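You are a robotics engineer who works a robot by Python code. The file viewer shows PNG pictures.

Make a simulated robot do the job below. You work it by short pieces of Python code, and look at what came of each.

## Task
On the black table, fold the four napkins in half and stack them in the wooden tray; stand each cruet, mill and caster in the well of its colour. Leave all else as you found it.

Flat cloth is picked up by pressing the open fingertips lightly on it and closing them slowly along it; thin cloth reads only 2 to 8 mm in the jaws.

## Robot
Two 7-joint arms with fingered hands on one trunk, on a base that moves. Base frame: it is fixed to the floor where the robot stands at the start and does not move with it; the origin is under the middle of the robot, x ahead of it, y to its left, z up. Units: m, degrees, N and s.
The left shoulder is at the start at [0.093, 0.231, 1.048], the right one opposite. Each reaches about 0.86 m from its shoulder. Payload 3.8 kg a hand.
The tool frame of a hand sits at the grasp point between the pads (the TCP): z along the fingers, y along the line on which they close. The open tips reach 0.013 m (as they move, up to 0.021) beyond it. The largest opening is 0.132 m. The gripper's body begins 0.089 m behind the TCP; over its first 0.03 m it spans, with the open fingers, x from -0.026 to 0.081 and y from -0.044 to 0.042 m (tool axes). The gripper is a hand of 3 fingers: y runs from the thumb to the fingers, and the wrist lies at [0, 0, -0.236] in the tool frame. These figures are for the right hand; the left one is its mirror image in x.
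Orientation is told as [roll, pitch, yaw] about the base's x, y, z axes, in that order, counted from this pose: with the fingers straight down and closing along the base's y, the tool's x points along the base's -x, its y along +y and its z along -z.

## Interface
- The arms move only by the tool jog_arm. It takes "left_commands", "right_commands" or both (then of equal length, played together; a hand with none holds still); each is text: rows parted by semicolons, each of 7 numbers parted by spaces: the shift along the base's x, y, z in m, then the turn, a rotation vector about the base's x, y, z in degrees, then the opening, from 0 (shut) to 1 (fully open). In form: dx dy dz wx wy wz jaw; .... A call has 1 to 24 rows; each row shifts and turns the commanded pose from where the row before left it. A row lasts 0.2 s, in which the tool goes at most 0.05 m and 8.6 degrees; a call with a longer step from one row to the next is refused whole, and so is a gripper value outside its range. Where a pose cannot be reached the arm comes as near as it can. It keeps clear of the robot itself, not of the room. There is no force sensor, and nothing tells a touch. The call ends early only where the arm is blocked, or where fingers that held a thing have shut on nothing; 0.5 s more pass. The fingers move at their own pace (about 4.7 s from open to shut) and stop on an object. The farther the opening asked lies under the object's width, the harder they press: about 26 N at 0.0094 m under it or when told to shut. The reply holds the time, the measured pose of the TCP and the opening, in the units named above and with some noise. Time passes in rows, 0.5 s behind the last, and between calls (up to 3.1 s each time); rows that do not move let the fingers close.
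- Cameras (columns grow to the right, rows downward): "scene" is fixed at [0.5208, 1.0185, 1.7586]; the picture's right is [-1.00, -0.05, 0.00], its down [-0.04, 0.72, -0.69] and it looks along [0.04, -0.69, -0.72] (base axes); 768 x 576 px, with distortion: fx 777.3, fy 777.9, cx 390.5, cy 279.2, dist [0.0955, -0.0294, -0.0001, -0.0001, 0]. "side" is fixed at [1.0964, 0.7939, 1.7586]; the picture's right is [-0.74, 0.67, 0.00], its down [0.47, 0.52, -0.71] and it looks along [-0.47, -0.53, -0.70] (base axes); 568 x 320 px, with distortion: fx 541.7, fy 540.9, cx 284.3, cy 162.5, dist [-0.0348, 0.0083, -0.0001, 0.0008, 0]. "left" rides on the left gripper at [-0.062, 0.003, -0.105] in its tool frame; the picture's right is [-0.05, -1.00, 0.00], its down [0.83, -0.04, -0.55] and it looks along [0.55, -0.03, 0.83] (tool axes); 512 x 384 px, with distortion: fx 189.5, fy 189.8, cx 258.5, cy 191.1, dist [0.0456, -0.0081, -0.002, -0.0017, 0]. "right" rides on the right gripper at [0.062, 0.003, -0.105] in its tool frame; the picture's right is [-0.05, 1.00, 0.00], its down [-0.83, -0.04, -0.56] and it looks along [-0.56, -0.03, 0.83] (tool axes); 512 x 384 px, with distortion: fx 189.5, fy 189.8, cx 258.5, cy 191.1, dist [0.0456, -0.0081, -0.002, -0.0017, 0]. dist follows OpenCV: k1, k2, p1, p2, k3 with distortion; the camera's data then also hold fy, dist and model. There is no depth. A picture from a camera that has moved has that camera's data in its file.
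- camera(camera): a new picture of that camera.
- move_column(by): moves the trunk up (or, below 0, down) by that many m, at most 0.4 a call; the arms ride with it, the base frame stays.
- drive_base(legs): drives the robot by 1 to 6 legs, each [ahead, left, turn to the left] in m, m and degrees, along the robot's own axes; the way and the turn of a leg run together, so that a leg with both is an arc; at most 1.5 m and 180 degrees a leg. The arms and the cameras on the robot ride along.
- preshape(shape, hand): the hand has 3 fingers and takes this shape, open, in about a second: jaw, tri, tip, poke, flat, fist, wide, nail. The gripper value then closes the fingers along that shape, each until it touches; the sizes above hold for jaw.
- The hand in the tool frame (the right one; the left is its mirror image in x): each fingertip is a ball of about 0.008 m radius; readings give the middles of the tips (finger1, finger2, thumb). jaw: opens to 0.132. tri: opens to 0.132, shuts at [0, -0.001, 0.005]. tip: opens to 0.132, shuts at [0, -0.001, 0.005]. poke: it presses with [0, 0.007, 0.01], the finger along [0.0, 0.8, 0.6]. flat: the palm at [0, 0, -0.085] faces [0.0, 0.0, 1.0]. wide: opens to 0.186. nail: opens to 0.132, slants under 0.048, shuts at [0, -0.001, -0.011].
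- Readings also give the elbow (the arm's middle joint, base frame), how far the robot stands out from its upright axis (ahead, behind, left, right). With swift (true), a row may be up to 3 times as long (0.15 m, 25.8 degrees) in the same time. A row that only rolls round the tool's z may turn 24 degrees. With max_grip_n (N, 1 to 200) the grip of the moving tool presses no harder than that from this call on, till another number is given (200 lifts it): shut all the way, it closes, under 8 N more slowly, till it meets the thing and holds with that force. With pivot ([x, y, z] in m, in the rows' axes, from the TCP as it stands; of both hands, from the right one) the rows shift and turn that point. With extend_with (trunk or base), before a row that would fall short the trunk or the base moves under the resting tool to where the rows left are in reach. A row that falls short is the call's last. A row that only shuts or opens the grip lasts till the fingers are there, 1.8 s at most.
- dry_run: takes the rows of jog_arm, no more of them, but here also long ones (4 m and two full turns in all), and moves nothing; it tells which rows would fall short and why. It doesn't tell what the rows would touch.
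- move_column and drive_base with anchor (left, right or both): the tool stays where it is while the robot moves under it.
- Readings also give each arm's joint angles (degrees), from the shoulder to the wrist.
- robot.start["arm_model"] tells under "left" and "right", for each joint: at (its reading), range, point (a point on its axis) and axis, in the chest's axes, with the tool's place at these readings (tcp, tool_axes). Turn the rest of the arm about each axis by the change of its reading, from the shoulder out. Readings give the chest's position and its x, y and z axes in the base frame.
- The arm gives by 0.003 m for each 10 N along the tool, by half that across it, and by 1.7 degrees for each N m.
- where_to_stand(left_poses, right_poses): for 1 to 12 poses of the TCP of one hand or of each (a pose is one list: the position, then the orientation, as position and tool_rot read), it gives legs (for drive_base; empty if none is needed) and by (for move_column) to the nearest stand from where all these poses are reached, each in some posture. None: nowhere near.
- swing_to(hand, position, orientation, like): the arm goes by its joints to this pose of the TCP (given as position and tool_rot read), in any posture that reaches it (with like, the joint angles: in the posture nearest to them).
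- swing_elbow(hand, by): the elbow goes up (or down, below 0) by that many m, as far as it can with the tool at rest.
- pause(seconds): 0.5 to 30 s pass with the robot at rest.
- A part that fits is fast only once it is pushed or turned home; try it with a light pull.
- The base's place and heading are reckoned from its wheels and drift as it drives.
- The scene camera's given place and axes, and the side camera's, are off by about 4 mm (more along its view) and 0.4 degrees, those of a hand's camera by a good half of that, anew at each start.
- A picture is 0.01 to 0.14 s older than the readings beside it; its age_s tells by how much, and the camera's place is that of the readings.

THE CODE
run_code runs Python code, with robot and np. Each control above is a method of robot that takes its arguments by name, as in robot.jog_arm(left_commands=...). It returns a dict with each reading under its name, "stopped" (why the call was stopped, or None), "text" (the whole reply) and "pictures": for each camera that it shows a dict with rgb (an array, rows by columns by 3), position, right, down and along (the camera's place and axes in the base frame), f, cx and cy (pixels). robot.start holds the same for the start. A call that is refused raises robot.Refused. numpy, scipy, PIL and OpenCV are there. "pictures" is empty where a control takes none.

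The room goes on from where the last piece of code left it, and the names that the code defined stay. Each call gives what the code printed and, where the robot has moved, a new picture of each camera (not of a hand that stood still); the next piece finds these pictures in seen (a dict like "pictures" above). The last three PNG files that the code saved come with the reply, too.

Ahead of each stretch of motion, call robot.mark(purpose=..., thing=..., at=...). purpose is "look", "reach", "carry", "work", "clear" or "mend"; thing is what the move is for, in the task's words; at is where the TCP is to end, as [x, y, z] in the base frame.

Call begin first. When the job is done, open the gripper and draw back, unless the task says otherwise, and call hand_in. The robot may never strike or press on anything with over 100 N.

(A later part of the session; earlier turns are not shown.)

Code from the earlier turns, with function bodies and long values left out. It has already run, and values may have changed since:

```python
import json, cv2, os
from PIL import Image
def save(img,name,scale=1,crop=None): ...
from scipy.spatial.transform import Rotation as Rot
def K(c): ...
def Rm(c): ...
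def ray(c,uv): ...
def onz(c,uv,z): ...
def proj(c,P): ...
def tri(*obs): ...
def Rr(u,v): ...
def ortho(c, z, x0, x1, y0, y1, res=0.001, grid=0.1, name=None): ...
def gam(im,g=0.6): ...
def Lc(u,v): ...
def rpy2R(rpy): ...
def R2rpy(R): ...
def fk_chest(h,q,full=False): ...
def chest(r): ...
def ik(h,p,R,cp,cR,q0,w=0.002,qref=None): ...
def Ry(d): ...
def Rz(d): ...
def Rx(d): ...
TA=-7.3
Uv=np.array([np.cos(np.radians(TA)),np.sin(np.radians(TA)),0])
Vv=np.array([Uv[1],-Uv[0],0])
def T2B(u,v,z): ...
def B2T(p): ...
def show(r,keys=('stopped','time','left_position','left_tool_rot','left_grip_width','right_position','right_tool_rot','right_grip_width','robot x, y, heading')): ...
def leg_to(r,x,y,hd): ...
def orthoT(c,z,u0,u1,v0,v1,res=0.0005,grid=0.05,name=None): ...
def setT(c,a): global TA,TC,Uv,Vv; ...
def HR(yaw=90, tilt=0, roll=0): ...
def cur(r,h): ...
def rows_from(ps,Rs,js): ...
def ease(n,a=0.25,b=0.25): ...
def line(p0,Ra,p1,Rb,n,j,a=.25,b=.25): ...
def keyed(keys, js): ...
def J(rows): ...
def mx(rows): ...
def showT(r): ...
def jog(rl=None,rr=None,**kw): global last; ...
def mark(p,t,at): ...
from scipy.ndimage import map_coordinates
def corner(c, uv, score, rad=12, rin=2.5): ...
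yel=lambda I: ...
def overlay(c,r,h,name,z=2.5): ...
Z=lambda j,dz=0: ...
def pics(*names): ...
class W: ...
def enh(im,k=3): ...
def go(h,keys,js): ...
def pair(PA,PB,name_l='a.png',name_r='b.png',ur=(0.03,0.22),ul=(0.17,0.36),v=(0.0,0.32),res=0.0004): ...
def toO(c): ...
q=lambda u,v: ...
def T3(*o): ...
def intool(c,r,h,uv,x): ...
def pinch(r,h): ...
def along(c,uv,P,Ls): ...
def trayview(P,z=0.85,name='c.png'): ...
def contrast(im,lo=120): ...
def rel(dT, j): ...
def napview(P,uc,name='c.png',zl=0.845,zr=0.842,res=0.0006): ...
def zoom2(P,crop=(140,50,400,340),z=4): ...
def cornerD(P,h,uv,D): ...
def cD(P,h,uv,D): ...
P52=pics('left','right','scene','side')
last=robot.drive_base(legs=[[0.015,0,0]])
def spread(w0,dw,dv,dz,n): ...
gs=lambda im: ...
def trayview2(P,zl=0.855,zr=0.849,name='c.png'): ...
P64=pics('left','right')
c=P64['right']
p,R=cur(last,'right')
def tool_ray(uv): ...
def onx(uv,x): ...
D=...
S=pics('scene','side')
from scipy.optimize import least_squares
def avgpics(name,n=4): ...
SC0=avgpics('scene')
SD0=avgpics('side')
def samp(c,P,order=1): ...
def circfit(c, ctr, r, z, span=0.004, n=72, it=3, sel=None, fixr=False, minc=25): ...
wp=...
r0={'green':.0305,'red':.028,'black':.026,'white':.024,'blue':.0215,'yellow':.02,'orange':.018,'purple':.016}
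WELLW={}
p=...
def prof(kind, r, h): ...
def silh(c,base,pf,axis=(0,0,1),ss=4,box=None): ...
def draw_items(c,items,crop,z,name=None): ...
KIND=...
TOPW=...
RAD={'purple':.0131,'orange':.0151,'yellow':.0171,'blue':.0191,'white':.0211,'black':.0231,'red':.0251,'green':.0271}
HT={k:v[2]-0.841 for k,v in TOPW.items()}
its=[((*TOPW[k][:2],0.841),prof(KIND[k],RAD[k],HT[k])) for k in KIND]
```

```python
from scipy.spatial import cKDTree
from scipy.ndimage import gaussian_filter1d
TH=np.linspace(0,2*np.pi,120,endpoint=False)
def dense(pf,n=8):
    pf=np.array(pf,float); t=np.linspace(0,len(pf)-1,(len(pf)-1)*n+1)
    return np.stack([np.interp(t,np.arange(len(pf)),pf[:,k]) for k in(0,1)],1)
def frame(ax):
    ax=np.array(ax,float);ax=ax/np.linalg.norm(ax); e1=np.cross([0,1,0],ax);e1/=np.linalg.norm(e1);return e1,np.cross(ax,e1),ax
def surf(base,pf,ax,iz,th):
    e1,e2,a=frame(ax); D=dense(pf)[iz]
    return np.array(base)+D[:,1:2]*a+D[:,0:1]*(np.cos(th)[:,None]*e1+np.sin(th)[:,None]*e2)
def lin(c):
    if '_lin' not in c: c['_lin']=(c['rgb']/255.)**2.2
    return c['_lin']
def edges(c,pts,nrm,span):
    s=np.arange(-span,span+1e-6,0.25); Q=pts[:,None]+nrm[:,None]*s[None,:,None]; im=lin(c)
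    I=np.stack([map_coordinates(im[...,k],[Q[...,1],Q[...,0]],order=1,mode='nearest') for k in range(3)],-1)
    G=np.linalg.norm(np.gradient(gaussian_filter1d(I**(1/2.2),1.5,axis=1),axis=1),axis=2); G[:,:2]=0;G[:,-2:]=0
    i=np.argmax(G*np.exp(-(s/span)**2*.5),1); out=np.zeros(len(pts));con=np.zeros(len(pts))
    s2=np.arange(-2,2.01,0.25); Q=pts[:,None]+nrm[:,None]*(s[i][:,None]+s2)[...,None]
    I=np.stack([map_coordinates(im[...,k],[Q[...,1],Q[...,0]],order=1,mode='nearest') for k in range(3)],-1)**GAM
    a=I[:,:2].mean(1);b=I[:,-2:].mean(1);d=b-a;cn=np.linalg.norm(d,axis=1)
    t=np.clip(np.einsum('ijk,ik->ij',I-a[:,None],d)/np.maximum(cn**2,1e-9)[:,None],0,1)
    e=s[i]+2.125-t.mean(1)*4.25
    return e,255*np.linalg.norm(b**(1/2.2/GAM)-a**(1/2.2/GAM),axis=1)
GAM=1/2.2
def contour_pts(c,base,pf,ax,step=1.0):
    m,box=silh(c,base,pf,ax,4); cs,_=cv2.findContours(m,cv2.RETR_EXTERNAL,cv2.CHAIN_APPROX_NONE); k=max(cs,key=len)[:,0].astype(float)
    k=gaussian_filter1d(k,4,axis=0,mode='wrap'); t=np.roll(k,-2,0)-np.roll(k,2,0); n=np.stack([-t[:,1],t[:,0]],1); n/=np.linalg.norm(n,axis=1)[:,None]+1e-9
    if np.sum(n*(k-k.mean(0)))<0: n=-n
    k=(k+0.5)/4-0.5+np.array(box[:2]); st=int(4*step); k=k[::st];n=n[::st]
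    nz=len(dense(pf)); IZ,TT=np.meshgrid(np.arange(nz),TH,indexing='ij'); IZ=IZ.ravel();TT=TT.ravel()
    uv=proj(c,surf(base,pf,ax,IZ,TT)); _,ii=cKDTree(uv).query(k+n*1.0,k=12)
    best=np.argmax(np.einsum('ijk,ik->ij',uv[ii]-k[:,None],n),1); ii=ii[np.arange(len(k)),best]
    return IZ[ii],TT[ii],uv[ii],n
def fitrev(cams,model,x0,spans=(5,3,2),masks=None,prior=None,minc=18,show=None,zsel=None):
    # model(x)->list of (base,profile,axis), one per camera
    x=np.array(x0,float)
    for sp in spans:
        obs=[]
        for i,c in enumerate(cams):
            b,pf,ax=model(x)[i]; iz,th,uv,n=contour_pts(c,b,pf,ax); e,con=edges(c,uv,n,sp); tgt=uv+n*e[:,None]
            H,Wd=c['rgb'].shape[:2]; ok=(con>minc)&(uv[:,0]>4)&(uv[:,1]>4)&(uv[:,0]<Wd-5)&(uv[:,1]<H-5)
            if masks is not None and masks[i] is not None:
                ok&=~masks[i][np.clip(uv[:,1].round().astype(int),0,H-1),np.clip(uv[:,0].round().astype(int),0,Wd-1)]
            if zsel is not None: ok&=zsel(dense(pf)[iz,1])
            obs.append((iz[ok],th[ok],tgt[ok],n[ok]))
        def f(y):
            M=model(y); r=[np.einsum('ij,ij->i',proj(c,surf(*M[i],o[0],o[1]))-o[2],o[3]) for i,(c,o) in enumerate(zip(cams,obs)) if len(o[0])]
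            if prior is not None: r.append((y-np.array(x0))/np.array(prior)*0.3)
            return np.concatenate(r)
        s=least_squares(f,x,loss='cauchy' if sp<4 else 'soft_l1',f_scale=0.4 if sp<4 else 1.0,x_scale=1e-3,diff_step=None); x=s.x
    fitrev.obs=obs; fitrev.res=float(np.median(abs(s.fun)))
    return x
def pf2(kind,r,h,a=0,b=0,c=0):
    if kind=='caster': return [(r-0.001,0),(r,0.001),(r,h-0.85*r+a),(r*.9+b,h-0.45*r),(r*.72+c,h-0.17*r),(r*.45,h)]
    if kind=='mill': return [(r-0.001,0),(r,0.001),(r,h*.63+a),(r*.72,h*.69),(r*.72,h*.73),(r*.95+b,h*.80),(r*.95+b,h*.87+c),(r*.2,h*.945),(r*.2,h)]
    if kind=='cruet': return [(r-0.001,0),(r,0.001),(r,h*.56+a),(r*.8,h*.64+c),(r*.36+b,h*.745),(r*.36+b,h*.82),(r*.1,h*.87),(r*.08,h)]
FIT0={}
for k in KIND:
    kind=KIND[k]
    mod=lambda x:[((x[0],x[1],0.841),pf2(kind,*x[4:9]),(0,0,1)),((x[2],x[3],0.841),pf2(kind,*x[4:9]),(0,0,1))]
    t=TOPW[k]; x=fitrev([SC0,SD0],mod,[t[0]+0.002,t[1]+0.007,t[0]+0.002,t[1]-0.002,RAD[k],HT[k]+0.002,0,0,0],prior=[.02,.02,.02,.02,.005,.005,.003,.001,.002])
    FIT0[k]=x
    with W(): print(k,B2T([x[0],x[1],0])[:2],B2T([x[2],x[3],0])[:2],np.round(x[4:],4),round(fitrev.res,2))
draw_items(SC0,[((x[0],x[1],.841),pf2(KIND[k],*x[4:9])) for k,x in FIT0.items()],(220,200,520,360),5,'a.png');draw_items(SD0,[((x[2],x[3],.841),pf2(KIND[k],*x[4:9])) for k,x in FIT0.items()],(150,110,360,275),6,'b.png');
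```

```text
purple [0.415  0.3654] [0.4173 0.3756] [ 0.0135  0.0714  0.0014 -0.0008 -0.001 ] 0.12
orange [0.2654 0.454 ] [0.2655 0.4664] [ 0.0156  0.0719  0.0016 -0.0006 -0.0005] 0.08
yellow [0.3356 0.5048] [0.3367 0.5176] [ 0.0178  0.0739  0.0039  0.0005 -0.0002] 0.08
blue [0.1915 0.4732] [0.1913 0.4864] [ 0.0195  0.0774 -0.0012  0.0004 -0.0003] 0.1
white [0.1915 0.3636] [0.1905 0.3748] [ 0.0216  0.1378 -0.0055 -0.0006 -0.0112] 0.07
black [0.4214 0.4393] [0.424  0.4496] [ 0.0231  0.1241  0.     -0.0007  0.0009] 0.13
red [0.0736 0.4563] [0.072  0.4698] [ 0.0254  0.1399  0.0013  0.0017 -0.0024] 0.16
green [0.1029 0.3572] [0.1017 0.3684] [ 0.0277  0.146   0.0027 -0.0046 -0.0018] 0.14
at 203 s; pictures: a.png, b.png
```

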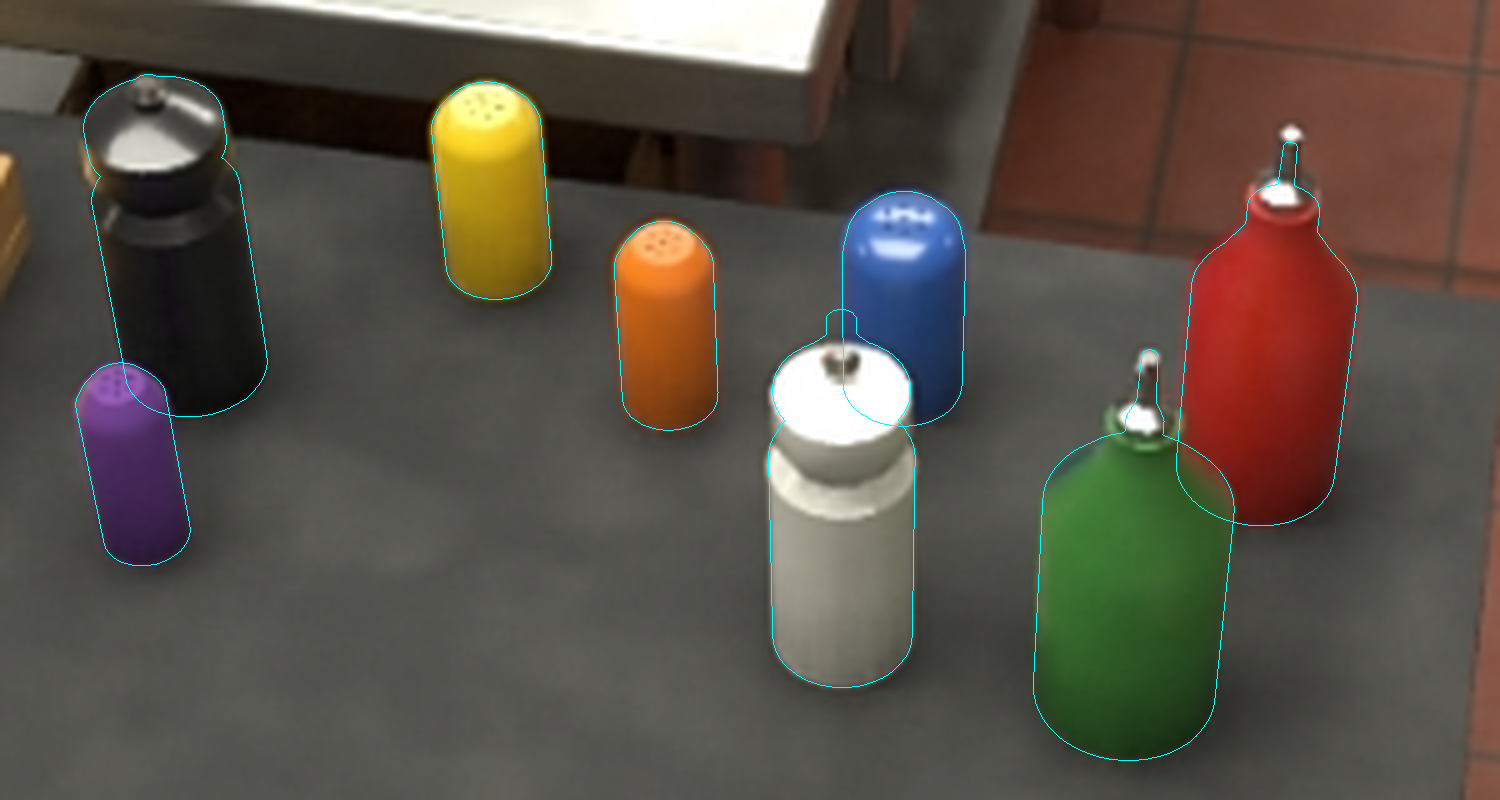

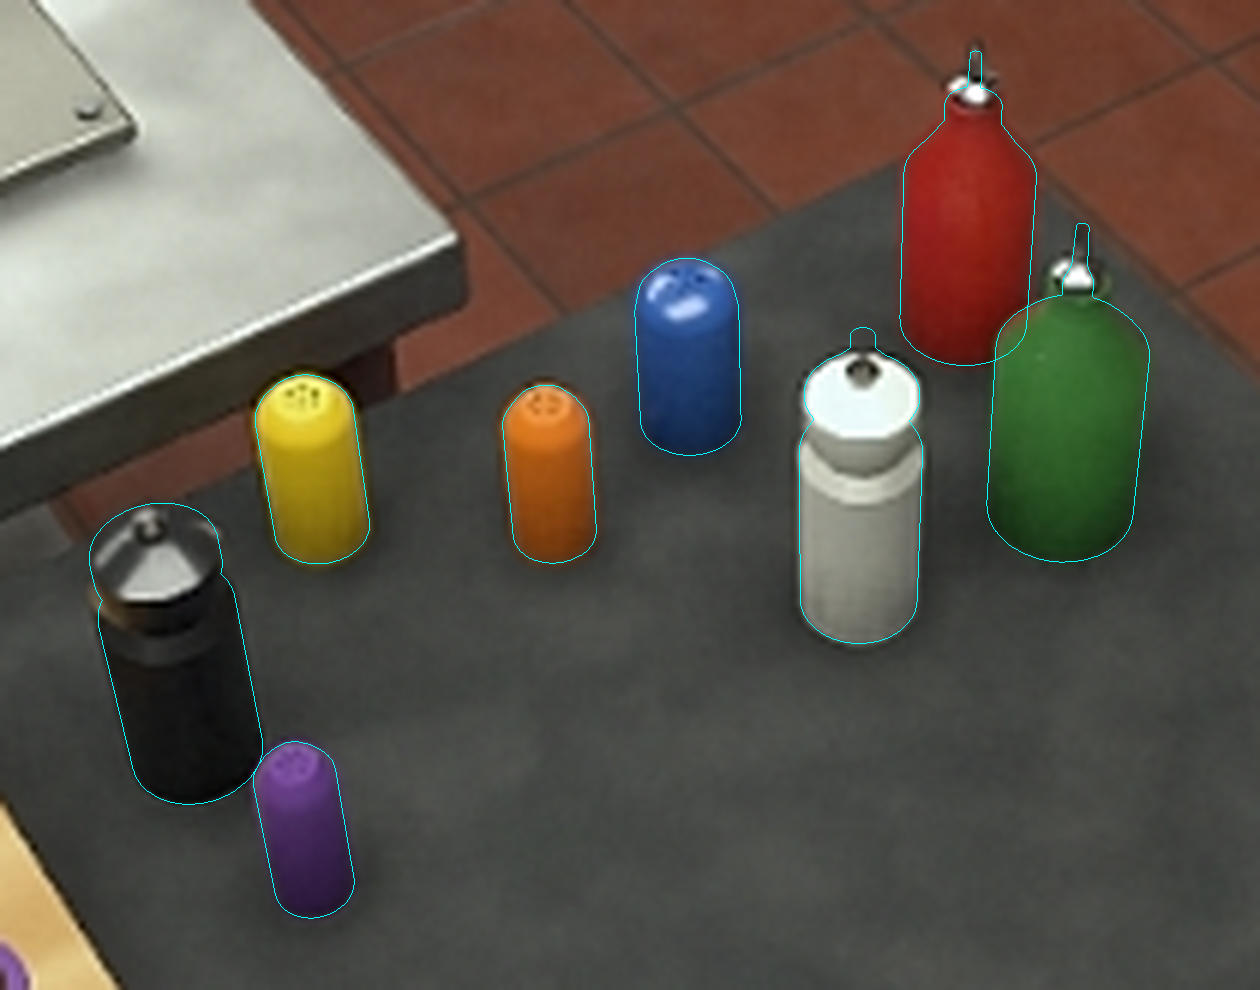

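```python
RAD={'purple':.0135,'orange':.0155,'yellow':.0175,'blue':.0195,'white':.0215,'black':.0235,'red':.0255,'green':.0275}
HT={'purple':.071,'orange':.072,'yellow':.074,'blue':.077,'white':.124,'black':.124,'red':.144,'green':.146}
WR={k:RAD[k]+0.0011 for k in RAD}
POS={'purple':(0.416,0.370),'orange':(0.265,0.460),'yellow':(0.336,0.510),'blue':(0.191,0.479),'white':(0.191,0.369),'black':(0.423,0.444),'red':(0.073,0.462),'green':(0.102,0.362)}
GRID={'white':(0,1),'black':(1,1),'red':(2,1),'green':(3,1),'purple':(0,0),'orange':(1,0),'yellow':(2,0),'blue':(3,0)}
WP={k:(0.541+0.078*g[0],0.378+0.078*g[1]) for k,g in GRID.items()}
def hand_spheres(w):
    ws=[0.006,0.036,0.0535,0.069,0.087,0.132]; I=lambda *a: np.interp(w,ws,a)
    S=[]
    def cap(a,b,r0,r1,n=5):
        for t in np.linspace(0,1,n): S.append([*(np.array(a)*(1-t)+np.array(b)*t),r0*(1-t)+r1*t])
    for x in(0.012,-0.012):
        tip=(x,w/2+0.008,0.005);dip=(x,I(.022,.038,.0445,.051,.056,.072),I(-.014,-.016,-.017,-.018,-.02,-.02));pip=(x,I(.035,.046,.0495,.052,.055,.064),I(-.045,-.048,-.05,-.052,-.052,-.052));mcp=(x,0.03,-0.1)
        cap(tip,dip,.008,.0095);cap(dip,pip,.0095,.012);cap(pip,mcp,.012,.013)
    tip=(0,-w/2-0.009,0.004);dip=(0,-I(.017,.035,.042,.049,.053,.073),-.017);pip=(0,-I(.04,.051,.055,.057,.059,.068),I(-.042,-.046,-.048,-.05,-.051,-.052))
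    cap(tip,dip,.008,.0095);cap(dip,pip,.0095,.012);cap(pip,(0,-.03,-.1),.012,.014)
    nf=len(S)
    for x in np.linspace(-0.016,0.071,6):
        for y in np.linspace(-0.034,0.034,4):
            for z in(-0.097,-0.115,-0.135): S.append([x,y,z,0.011])
    for z in np.linspace(-0.15,-0.25,4): S.append([0,0,z,0.05])
    return np.array(S),nf
def RT(R): return np.vstack([Uv,Vv,[0,0,1]])@R   # tool axes in (u,v,z) components
def rev_dist(P,k,uvz):
    D=dense(pf2(KIND[k],RAD[k],HT[k]),6); D=np.vstack([[0,0],D,[0,HT[k]]])
    rho=np.hypot(P[:,0]-uvz[0],P[:,1]-uvz[1]); z=P[:,2]-uvz[2]
    d=np.hypot(rho[:,None]-D[:,0],z[:,None]-D[:,1]).min(1)
    ins=(z>0)&(z<HT[k])&(rho<np.interp(z,D[1:-1,1],D[1:-1,0])); return np.where(ins,-d,d)
def clear(pT,R,w,world,skip=(),held=None):
    S,nf=hand_spheres(w); P=np.array(pT)+S[:,:3]@RT(R).T; r=S[:,3]
    if held is not None:
        k,g=held; D=dense(pf2(KIND[k],RAD[k],HT[k]),3); th=TH[::6]
        Q=np.array([[pT[0]+a*np.cos(t),pT[1]+a*np.sin(t),pT[2]-g+b] for a,b in D for t in th]); P=np.vstack([P,Q]); r=np.r_[r,np.zeros(len(Q))]
    return {k:round(float((rev_dist(P,k,v)-r).min()),4) for k,v in world.items() if k not in skip}
SH=(0.43,-0.177)
def GR(uv,tilt,dyaw=0,az=None):
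    if az is None: az=np.degrees(np.arctan2(uv[0]-SH[0],uv[1]-SH[1]))+dyaw
    return Rz(az)@HR(yaw=0,tilt=tilt)
def wristd(pT,R): return np.linalg.norm(np.array(pT)+RT(R)@[0,0,-0.236]-[SH[0],SH[1],1.048])
print(RT(GR((0.7,0.4),30)).round(2))
world={k:(*POS[k],0.841) for k in POS}
ORDER=['purple','white','black','green','red','orange','yellow','blue']
TILT={'purple':20,'white':20,'black':20,'green':33,'red':35,'orange':20,'yellow':27,'blue':27}
GH={'purple':.050,'orange':.050,'yellow':.051,'blue':.052,'white':.068,'black':.068,'red':.071,'green':.071}
for k in ORDER:
    p=(*POS[k],0.841+GH[k]+0.004); R=GR(POS[k],TILT[k]); c=clear(p,R,2*RAD[k]+0.018,world,(k,)); m=min(c,key=c.get)
    s='%s pick %s %.3f wd %.3f'%(k,m,c[m],wristd(np.array(p)+[0,0,0.03],R))
    p=(*WP[k],0.849+GH[k]+0.004); R=GR(WP[k],TILT[k]); c=clear(p,R,2*RAD[k]+0.010,world,(k,)); m=min(c,key=c.get)
    print(s,'| place %s %.3f wd %.3f'%(m,c[m],wristd(np.array(p)+[0,0,0.04],R)))
    world[k]=(*WP[k],0.849)
```

```text
[[-0.37  0.91  0.21]
 [-0.78 -0.42  0.45]
 [-0.5   0.   -0.87]]
purple pick black 0.033 wd 0.477 | place black 0.062 wd 0.499
white pick green 0.016 wd 0.528 | place black 0.031 wd 0.578
black pick white 0.037 wd 0.553 | place white -0.007 wd 0.595
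green pick red 0.056 wd 0.511 | place black 0.060 wd 0.603
red pick blue 0.040 wd 0.604 | place black -0.012 wd 0.562
orange pick blue 0.021 wd 0.586 | place purple 0.017 wd 0.519
yellow pick blue 0.070 wd 0.593 | place orange 0.014 wd 0.520
blue pick white 0.257 wd 0.598 | place yellow 0.014 wd 0.557
at 203 s; pictures: none, as the robot has not moved
```

```python
def scan(k,uv,z0,world,w,tilts,lift=0.035,g=None):
    g=g or GH[k]; out=[]
    for t in tilts:
        row=[]
        for az in range(-50,61,10):
            R=GR(uv,t,az=az); p=np.array([*uv,z0+g+0.004]); c=clear(p,R,w,world,(k,)); wd=wristd(p+[0,0,lift],R)
            row.append('%4d%s'%(min(c.values())*1000,' ' if wd<0.612 else '*'))
        print('   t',t,' '.join(row))
print('        '+' '.join('%4d '%a for a in range(-50,61,10)))
world={k:(*POS[k],0.841) for k in POS}
for k in ['purple','green','red','black','white']:
    print(k,'pick'); scan(k,POS[k],0.841,world,2*RAD[k]+0.018,(20,28,35))
    print(k,'place'); scan(k,WP[k],0.849,world,2*RAD[k]+0.008,(20,28,35))
    world[k]=(*WP[k],0.849)
```

```text
-50   -40   -30   -20   -10     0    10    20    30    40    50    60 
purple pick
   t 20    9    13    17    22    28    33    39    40    34    29    24    19 
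   t 28   10    13    17    22    28    34    39    39    34    28    23    19 
   t 35   11    14    18    23    28    34    40    39    33    28    23    18 
purple place
   t 20   98    95    91    87    80    71    63    56    51    48    48    50 
   t 28   98    95    90    86    83    76    67    59    52    47    45    46 
   t 35   98    94    90    86    82    79    70    61    53    47    44    44 
green pick
   t 20    7     1     0     2     6     6     8    13    18    23*   30*   25*
   t 28    0    -2    -2     2     5     7    10    14    18    23*   30*   26*
   t 35   -5    -7    -4     3     5     7    11    14    18    23    30*   26*
green place
   t 20  191*  186*  181*  176*  173*  172*  174*  162*  151*  143*  139*  140*
   t 28  190*  187*  182*  176*  172*  170*  170*  154*  140*  130*  125*  126*
   t 35  190*  187*  182*  176*  170*  167*  166   148   133   121   113   112*
red pick
   t 20   34*   32*   31*   36*   46*   47*   48*   50*   53*   58*   64*   71*
   t 28   18*   15*   15*   23*   38*   48*   49*   50*   54*   58*   64*   71*
   t 35    6*    3     3    16    35*   48*   49*   51*   54*   59*   65*   72*
red place
   t 20    6*    0*   -4*   -6*   -4*    0*    0*    0*    3*    8*   13*   19*
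   t 28    0*   -3*   -7*   -8*   -5     0     0     1     4     8    13    19*
   t 35   -7*   -7*   -9*   -8    -6     0     0     1     4     8    13    19 
black pick
   t 20   55    53    57    65    60    54    49    45    42    41    41    44 
   t 28   38    37    43    54    59    53    48    45    43    41    40    41 
   t 35   24    23    31    46    55    53    48    45    43    40    39    39 
black place
   t 20    6*    1*   -2*   -4    -2     2     1     3     6    11    15    21*
   t 28    0*   -3*   -5    -5    -2     2     2     4     7    11    16    21 
   t 35   -6*   -7    -8    -6    -2     2     3     4     8    12    16    22 
white pick
   t 20   47    51    53    55    58    63    68    74    68    61    55    50 
   t 28   47    52    54    56    59    63    69    74    67    61    55    50 
   t 35   48    52    55    56    59    64    69    74    67    60    54    49 
white place
   t 20    0*   -6    -9    -8    -2    -1     0     4     9    13    18    17 
   t 28   -7   -11   -12    -8    -1     0     2     7    10    14    18    15 
   t 35  -13   -17   -15    -7    -2     0     4     8    11    14    16    13
at 203 s; pictures: none, as the robot has not moved
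```

```python
PITCH=[0.078,0.078]
RIN={k:RAD[k]+0.0011 for k in RAD}; ROUT={k:RIN[k]+0.0076 for k in RAD}
def wellR(k): return np.array([GRID[k][0]*PITCH[0],GRID[k][1]*PITCH[1],0.])   # rack frame: origin purple well, top face
def rack_pose(x):
    # x: u,v,z of the purple well, small turns about u,v,z -> (origin in base, axes as columns)
    A=np.stack([Uv,Vv,[0,0,1.]],1)
    return T2B(*x[:3]),Rot.from_rotvec(A@np.array(x[3:6])*np.sign(np.linalg.det(A))).as_matrix()@A
def handmask(c,r,h,grow=4):
    m=np.zeros(c['rgb'].shape[:2],'u1'); p,R=cur(r,h); S,nf=hand_spheres(max(r[h+'_grip_width'],0.006)); S=S.copy()
    if h=='left': S[:,0]*=-1
    own=np.linalg.norm(np.array(c['position'])-p)<0.13
    if own: S=S[:nf]; m[328:]=1
    P=p+S[:,:3]@R.T; q_=(P-np.array(c['position']))@Rm(c).T
    for Pi,qi,ri in zip(P,q_,S[:,3]):
        if qi[2]<0.02 or np.hypot(qi[0],qi[1])/qi[2]>2: continue
        d=(Pi-c['position']);d/=np.linalg.norm(d);e1,e2,_=frame(d); pts=proj(c,Pi+(ri+0.001)*(np.cos(TH[::10])[:,None]*e1+np.sin(TH[::10])[:,None]*e2))
        cv2.fillConvexPoly(m,cv2.convexHull(pts.round().astype('i4')),1)
    return cv2.dilate(m,np.ones((2*grow+1,2*grow+1),'u1'))>0
def itemmask(c,k,base,ax=(0,0,1),grow=3):
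    H,Wd=c['rgb'].shape[:2]; q_=(np.array(base)-np.array(c['position']))@Rm(c).T
    if q_[2]<0.03 or np.hypot(q_[0],q_[1])/q_[2]>1.9: return np.zeros((H,Wd),bool)
    m,_=silh(c,base,PF[k],ax,1,(0,0,Wd,H)); return cv2.dilate(m,np.ones((2*grow+1,2*grow+1),'u1'))>0
PF={k:pf2(KIND[k],RAD[k],HT[k]) for k in RAD}
def ringpts(wells,n=60):
    L=[]
    th=np.linspace(0,2*np.pi,n,endpoint=False); D=np.stack([np.cos(th),np.sin(th),0*th],1)
    for k in wells:
        for s,r in((0,RIN[k]),(1,ROUT[k])): L+=[(k,s,wellR(k)+d*r,d) for d in D]
    return L
def regrack(c,x0,mask=None,wells=None,spans=(4,2.5,1.5,1.5),prior=(.02,.02,.01,.008,.008,.03),name=None,filled=()):
    L=[l for l in ringpts(wells or list(GRID)) if not(l[0] in filled and l[1]==0)]; Q=np.array([l[2] for l in L]);D=np.array([l[3] for l in L]); x=np.array(x0,float); H,Wd=c['rgb'].shape[:2]
    for sp in spans:
        o,A=rack_pose(x); P=o+Q@A.T; qq=(P-np.array(c['position']))@Rm(c).T; vis=(qq[:,2]>0.03)&(np.hypot(qq[:,0],qq[:,1])<1.7*qq[:,2])
        uv=proj(c,P); t=proj(c,P+np.cross([0,0,1],D)@A.T*1e-4)-uv; n=np.stack([-t[:,1],t[:,0]],1); n/=np.linalg.norm(n,axis=1)[:,None]
        wpx=abs(np.einsum('ij,ij->i',proj(c,P+D@A.T*0.0076)-uv,n))
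        vis&=(uv[:,0]>5)&(uv[:,1]>5)&(uv[:,0]<Wd-6)&(uv[:,1]<H-6)&(wpx>2.4)
        if mask is not None: vis&=~mask[np.clip(uv[:,1].round().astype(int),0,H-1),np.clip(uv[:,0].round().astype(int),0,Wd-1)]
        I=np.where(vis)[0]; e,con=edges(c,uv[I],n[I],sp); ok=con>25; I=I[ok]; tgt=uv[I]+n[I]*e[ok,None]
        def f(y):
            o,A=rack_pose(y); return np.r_[np.einsum('ij,ij->i',proj(c,o+Q[I]@A.T)-tgt,n[I]),(y-np.array(x0))/np.array(prior)*0.5]
        s=least_squares(f,x,loss='cauchy',f_scale=0.3 if sp<3 else 1.0,x_scale=1e-3); x=s.x
    regrack.info=(len(I),round(float(np.median(abs(s.fun[:-6]))),3)); regrack.obs=([L[i] for i in I],tgt,n[I])
    return x
def seedrack(c,x0,mask=None,rng=0.02):
    # coarse search: ring colours against the picture
    COL={'white':(1,1,1),'black':(.25,.25,.25),'red':(.9,.25,.22),'green':(.3,.62,.3),'purple':(.6,.35,.72),'blue':(.3,.45,.8)}
    th=TH[::8]; D=np.stack([np.cos(th),np.sin(th),0*th],1); Q=np.vstack([wellR(k)+D*(RIN[k]+0.0038) for k in COL]); C=np.repeat(list(COL.values()),len(th),0); H,Wd=c['rgb'].shape[:2]; best=None
    for a in(-.03,0,.03):
      for du in np.arange(-rng,rng+1e-6,0.002):
        for dv in np.arange(-rng,rng+1e-6,0.002):
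            x=np.array(x0,float)+[du,dv,0,0,0,a]; o,A=rack_pose(x); P=o+Q@A.T; qq=(P-np.array(c['position']))@Rm(c).T; uv=proj(c,P).round().astype(int)
            ok=(qq[:,2]>0.03)&(np.hypot(qq[:,0],qq[:,1])<1.7*qq[:,2])&(uv[:,0]>=0)&(uv[:,1]>=0)&(uv[:,0]<Wd)&(uv[:,1]<H); uv=np.clip(uv,0,[Wd-1,H-1])
            if mask is not None: ok&=~mask[uv[:,1],uv[:,0]]
            s=np.minimum(np.linalg.norm(c['rgb'][uv[:,1],uv[:,0]]/255.-C,axis=1),0.45); s=np.where(ok,s,0.4).mean()
            if best is None or s<best[0]: best=(s,x)
    return best[1]
def draw_rack(c,x,z=3,crop=None,items=(),name='a.png',mask=None):
    H,Wd=c['rgb'].shape[:2]; crop=crop or (0,0,Wd,H); im=draw_items(c,items,crop,z); o,A=rack_pose(x)
    P=o+np.array([l[2] for l in ringpts(list(GRID),40)])@A.T; qq=(P-np.array(c['position']))@Rm(c).T; P=P[(qq[:,2]>0.03)&(np.hypot(qq[:,0],qq[:,1])<1.7*qq[:,2])]
    for u_,v_ in (proj(c,P)-crop[:2]+0.5)*z-0.5: cv2.circle(im,(int(round(u_)),int(round(v_))),1,(255,0,255),-1)
    if mask is not None:
        m=cv2.resize(mask[crop[1]:crop[3],crop[0]:crop[2]].astype('u1'),None,fx=z,fy=z,interpolation=cv2.INTER_NEAREST); cs,_=cv2.findContours(m,cv2.RETR_LIST,cv2.CHAIN_APPROX_NONE); cv2.drawContours(im,cs,-1,(255,128,0),1)
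    if name: Image.fromarray(im).save(name)
    return im
print(np.linalg.det(np.stack([Uv,Vv,[0,0,1.]],1)))
with W():
    xs=regrack(SC0,[0.5414,0.3733,0.873,0,0,0]); print(xs,regrack.info); draw_rack(SC0,xs,5,(0,195,240,325))
c=P52['left']; x=seedrack(c,[0.541,0.378,0.876,0,0,0]); x=regrack(c,x); print(x,regrack.info); draw_rack(c,x,4,(310,0,512,230),name='b.png')
m=handmask(P64['right'],last,'right'); draw_rack(P64['right'],x,2,mask=m,name='c.png');
```

```text
-0.9999999999999999
[ 0.5413  0.3731  0.8732 -0.0053  0.0021  0.0058] (956, 0.117)
[ 0.5341  0.3609  0.8806  0.0063 -0.0061  0.0102] (696, 0.168)
Traceback (most recent call last):
  File "code109", line 69, in <module>
    m=handmask(P64['right'],last,'right'); draw_rack(P64['right'],x,2,mask=m,name='c.png');
                                           ~~~~~~~~~^^^^^^^^^^^^^^^^^^^^^^^^^^^^^^^^^^^^^^
  File "code109", line 60, in draw_rack
    for u_,v_ in (proj(c,P)-crop[:2]+0.5)*z-0.5: cv2.circle(im,(int(round(u_)),int(round(v_))),1,(255,0,255),-1)
                  ~~~~^^^^^
  File "code2", line 15, in proj
    return cv2.projectPoints(q,np.zeros(3),np.zeros(3),K(c),np.array(c['dist'],float))[0][:,0]
           ~~~~~~~~~~~~~~~~~~~~~~~~~~~~~~~~~~~~~~~~~~~~~~~~~~~~~~~~~~~~~~~~~~~~~~~~~~~~~~^^^^^
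TypeError: 'NoneType' object is not subscriptable
at 203 s; pictures: a.png, b.png
```

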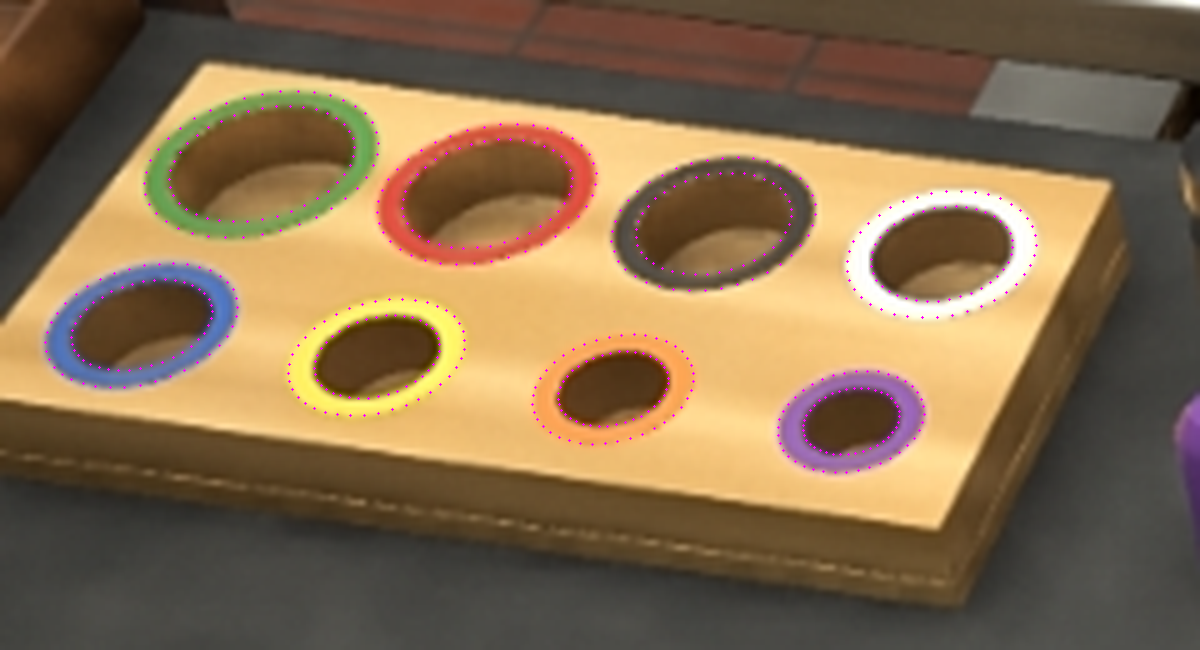

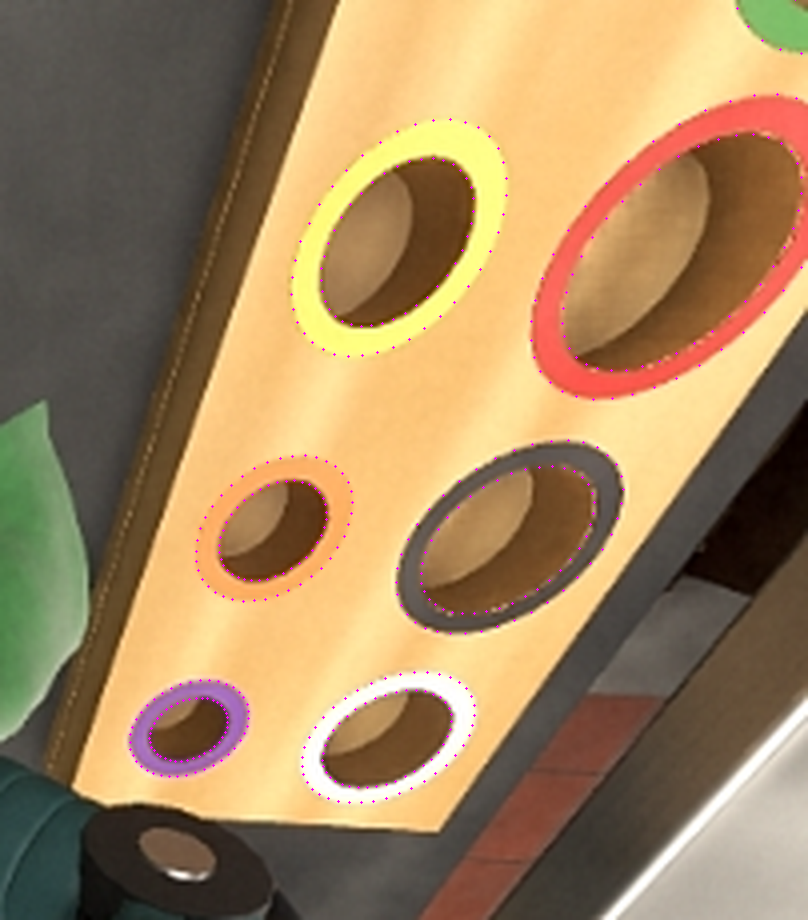

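```python
ZT=0.839
def graspTCP(k,uv,R,zt=None):
    r=RAD[k]; M=RT(R); cphi=abs(M[2,2]); yc=(-0.001+(r+.008)-np.sqrt((r+.008)**2-(0.012*cphi)**2))/2
    return np.array([uv[0],uv[1],(zt or ZT)+GH[k]])-M@np.array([0,yc,0.0045])
RL=Rz(-45)@HR(yaw=180,tilt=12); pLp=np.array([0.92,0.19,1.08])+RT(RL)@np.array([0.062,-0.003,0.105]); print(pLp)
Rp=GR(POS['purple'],20,az=3); hp=graspTCP('purple',POS['purple'],Rp)-RT(Rp)[:,2]*0.075; print(hp)
sh=np.array([B2T(last['robot x, y, heading'])[0]-0.66,0,0]); print(sh)
wp_=(2*RAD['purple']+0.022)/0.132
rl=go('left',[(5,(1.17,0.33,0.995),Rz(-15)@HR(yaw=125,tilt=6)),(14,tuple(pLp+sh),RL)],0.09/0.132)
rr=go('right',[(7,(0.87,0.355,0.975),Rz(1)@HR(yaw=45,tilt=12)),(14,tuple(hp+sh),Rp)],wp_)
print(mx(rl),mx(rr))
d=robot.dry_run(left_commands=J(rl),right_commands=J(rr));print(d['text'][:800])
```

```text
[0.8638 0.2504 0.9902]
[0.4135 0.3429 0.9637]
[0.3672 0.     0.    ]
(14, np.float64(0.0215), np.float64(5.32)) (14, np.float64(0.0194), np.float64(8.46))
every row is in reach
left fingertips at the last pose, as now bent (base frame): [[1.563, 0.205, 0.983], [1.544, 0.192, 0.988], [1.603, 0.129, 0.986]]
right fingertips at the last pose, as now bent (base frame): [[1.164, 0.156, 0.954], [1.161, 0.133, 0.962], [1.076, 0.155, 0.959]]
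at 203 s; pictures: scene, side
```

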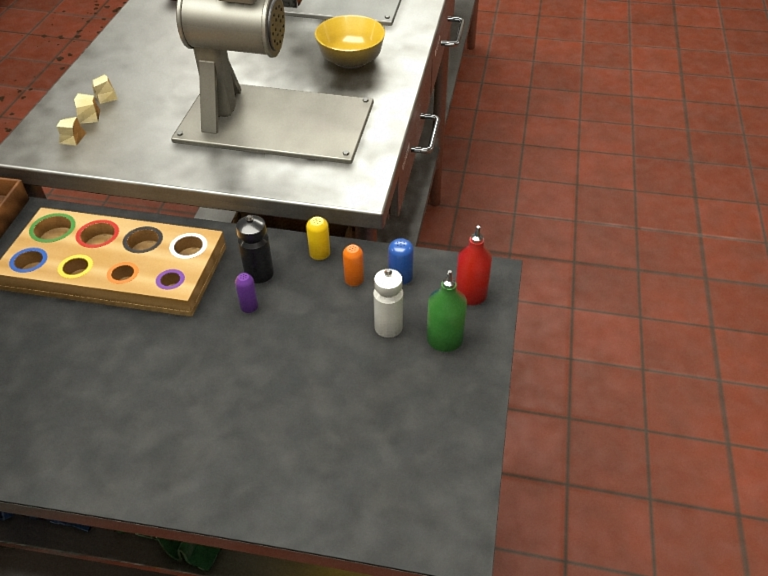

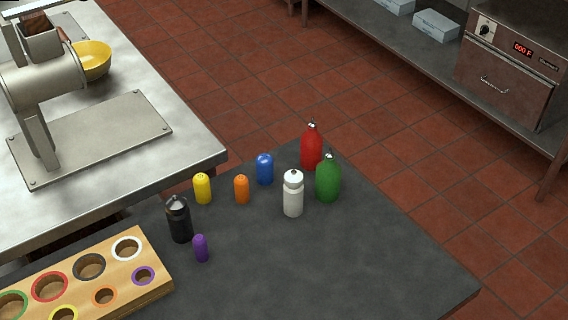

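```python
mark('reach','purple caster',T2B(*hp))
jog(rl,rr)
tgt=T2B(0.66,-0.271,0); L=leg_to(last,tgt[0],tgt[1],TA-90); print(L)
last=robot.drive_base(legs=[L]); showT(last)
Q1={h:avgpics(h,3) for h in('left','right')}
save(Q1['right']['rgb'],'a.png',2.5);save(Q1['left']['rgb'],'b.png',2.5)
```

```text
t 205.6 stopped None base [1.4672, 0.7125, -99.4] T [ 1.0272 -0.2697] chest [1.4568, 0.6617, 1.0293]
left [1.2309 0.2506 0.9901] rpy(T) [ -0.1  12.2 135. ] w 0.0871 q [144.4, 81.3, -90.9, 104.1, -66.1, 84.2, 97.7]
    tips [[-0.0125, 0.0522, 0.0048], [0.0123, 0.0518, 0.0049], [-0.0001, -0.0537, 0.0045]]
right [0.7808 0.3429 0.9633] rpy(T) [ -0.3 -20.2   3.1] w 0.0494 q [126.1, 77.9, -74.2, 97.1, 91.7, -86.0, -43.9]
    tips [[0.011, 0.0315, 0.0045], [-0.0118, 0.0321, 0.0038], [0.0001, -0.0334, 0.0037]]
[-0.0026, -0.3672, -0.4]
t 209.3 stopped None base [1.1021, 0.7705, -99.5] T [ 0.6575 -0.2647] chest [1.0922, 0.7249, 1.0294]
left [0.8597 0.2514 0.9903] rpy(T) [ -0.2  12.1 134.8] w 0.0871 q [144.4, 81.2, -90.9, 104.1, -66.1, 84.3, 97.7]
    tips [[-0.0125, 0.0522, 0.0048], [0.0123, 0.0518, 0.0049], [-0.0001, -0.0537, 0.0045]]
right [0.4098 0.3423 0.9631] rpy(T) [ -0.4 -20.1   3.1] w 0.0494 q [126.1, 77.9, -74.3, 97.1, 91.7, -86.0, -44.1]
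    tips [[0.011, 0.0315, 0.0045], [-0.0118, 0.0321, 0.0038], [0.0001, -0.0334, 0.0037]]
at 209 s; pictures: scene, right, left, side, a.png, b.png
```

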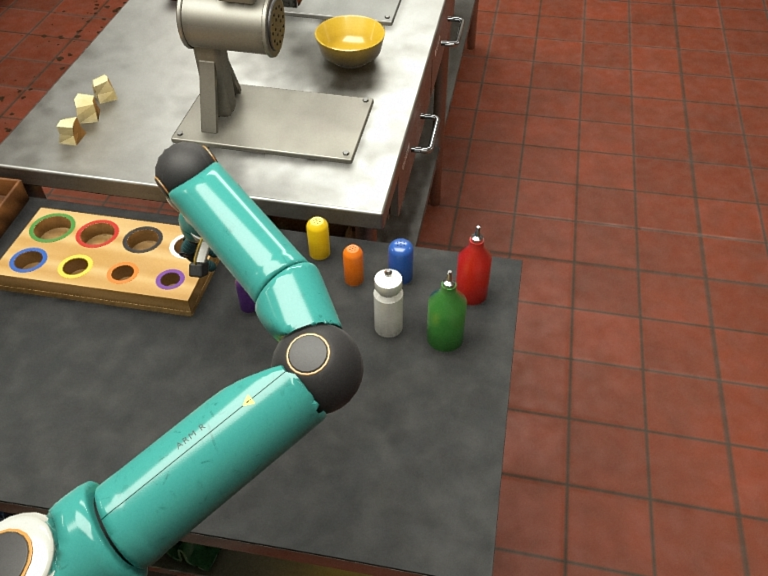

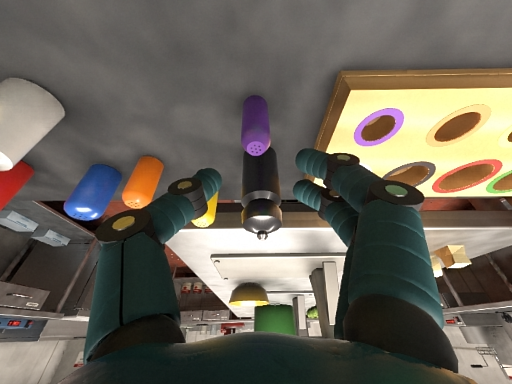

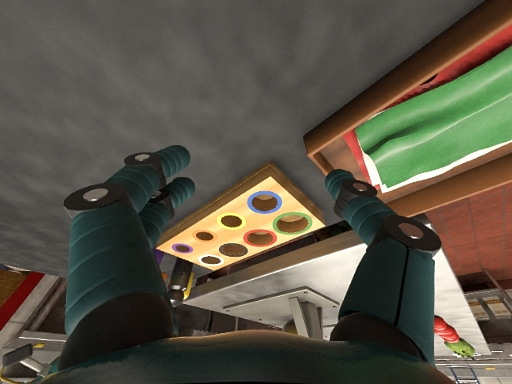

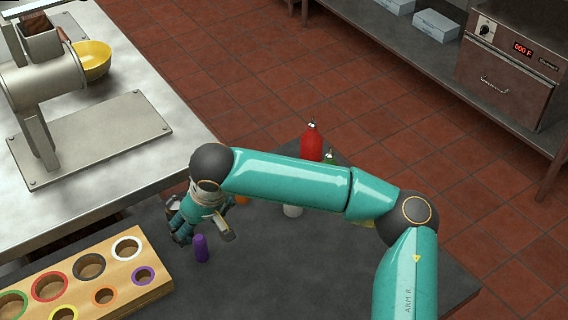

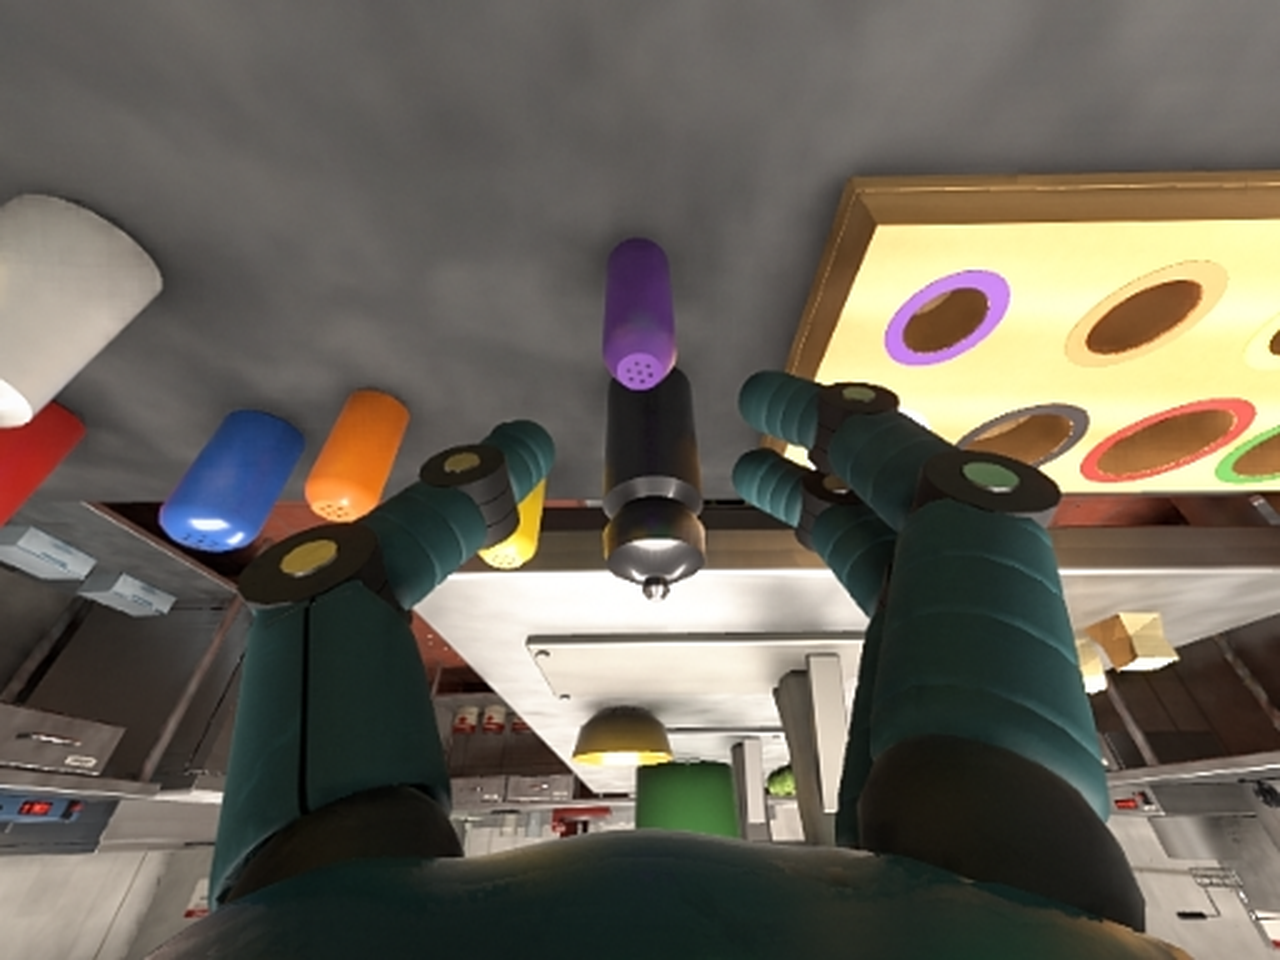

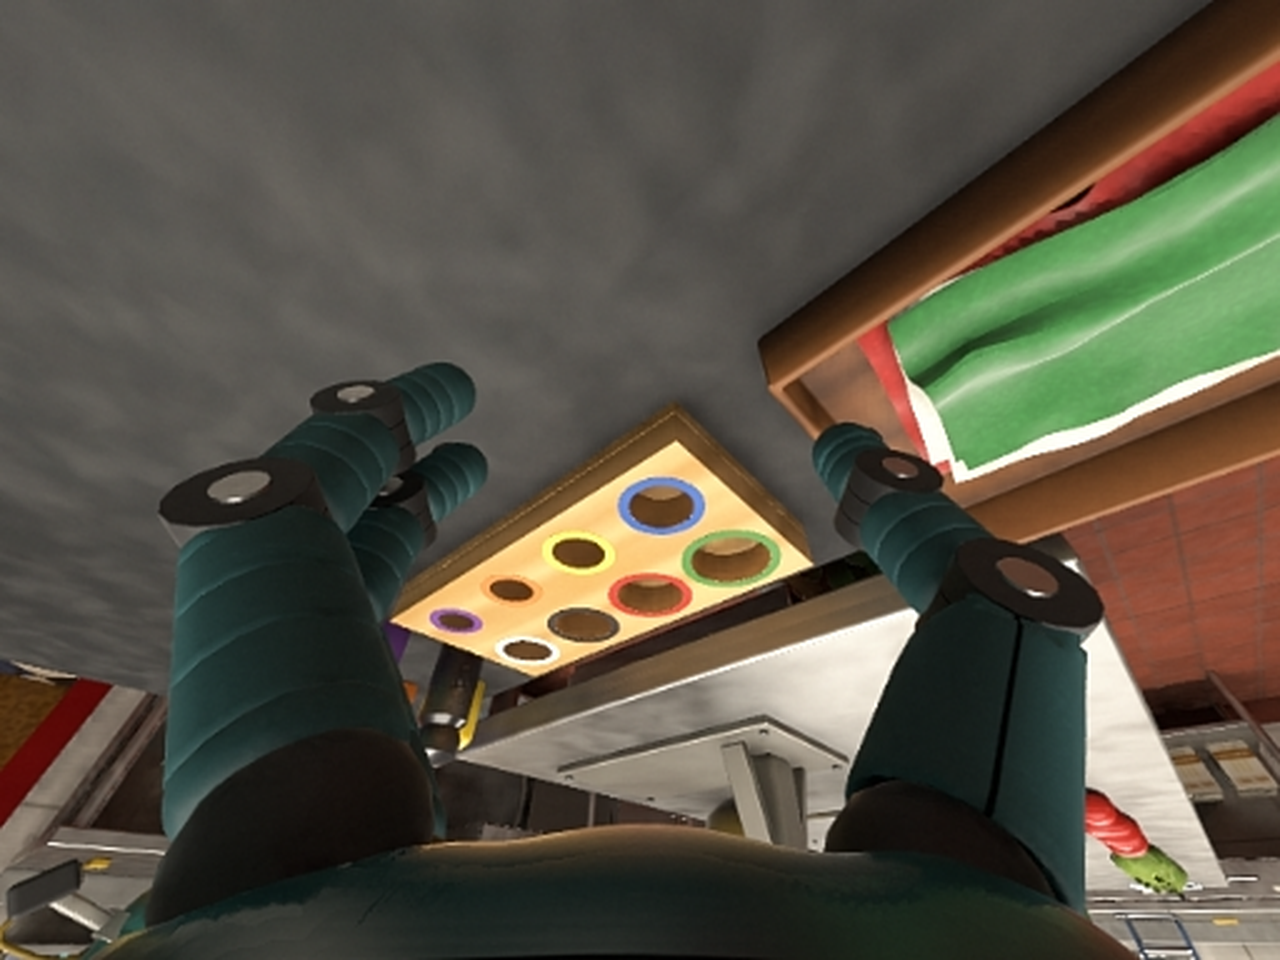

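```python
c=Q1['right']; mR=handmask(c,last,'right')
xr=seedrack(c,[0.541,0.375,0.872,0,0,0],mR); xr=regrack(c,xr,mR); print('right',xr,regrack.info)
cl=Q1['left']; mL=handmask(cl,last,'left')
xl=seedrack(cl,[0.541,0.375,0.877,0,0,0],mL); xl=regrack(cl,xl,mL,spans=(2.5,1.5,1.5,1.5)); print('left',xl,regrack.info)
def seeditem(c,k,uv,z,mask=None,rng=0.016):
    best=None
    for du in np.arange(-rng,rng+1e-6,0.002):
        for dv in np.arange(-rng,rng+1e-6,0.002):
            b=T2B(uv[0]+du,uv[1]+dv,z)
            if best is None: iz,th,_,n=contour_pts(c,b,PF[k],(0,0,1),2.0)
            p=proj(c,surf(b,PF[k],(0,0,1),iz,th)); H,Wd=c['rgb'].shape[:2]
            a=np.clip((p-n*1.5).round().astype(int),0,[Wd-1,H-1]);o=np.clip((p+n*1.5).round().astype(int),0,[Wd-1,H-1])
            s=np.minimum(np.linalg.norm(c['rgb'][a[:,1],a[:,0]].astype(float)-c['rgb'][o[:,1],o[:,0]],axis=1),50)
            if mask is not None: s[mask[a[:,1],a[:,0]]]=15
            if best is None or s.mean()>best[0]: best=(s.mean(),(uv[0]+du,uv[1]+dv))
    return best[1]
its=[]
for k in['purple','orange','blue','black']:
    uv=seeditem(c,k,POS[k],0.84,mR)
    x=fitrev([c],lambda x:[(T2B(*x[:3]),pf2(KIND[k],*x[3:8]),(0,0,1))],[*uv,0.84,RAD[k],HT[k],0,0,0],spans=(3,2,2),masks=[mR],prior=[.02,.02,.00002,.003,.005,.003,.001,.002])
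    print(k,np.round(x,4),fitrev.res,np.round(x[:2]-POS[k],4)); its.append((T2B(*x[:3]),pf2(KIND[k],*x[3:8])))
draw_rack(c,xr,4,(40,50,512,260),its,'a.png',mR);draw_rack(cl,xl,7,(150,160,330,290),name='b.png');
```

```text
right [0.5304 0.3677 0.8765 0.0017 0.0087 0.0144] (451, 0.177)
left [ 0.5312  0.3627  0.8784  0.0005 -0.0049  0.0149] (545, 0.119)
purple [ 0.4073  0.3642  0.84    0.0136  0.07    0.0011 -0.0012 -0.001 ] 0.12277774939444 [-0.0087 -0.0058]
orange [ 0.2548  0.4527  0.84    0.0159  0.0718 -0.0008 -0.0002 -0.001 ] 0.06851807404719072 [-0.0102 -0.0073]
blue [0.1809 0.4718 0.84   0.0196 0.0763 0.01   0.0005 0.    ] 0.15436119582998314 [-0.0101 -0.0072]
black [ 0.4129  0.4383  0.84    0.0232  0.1235  0.002   0.0009 -0.0006] 0.22454627947380543 [-0.0101 -0.0057]
at 209 s; pictures: a.png, b.png
```

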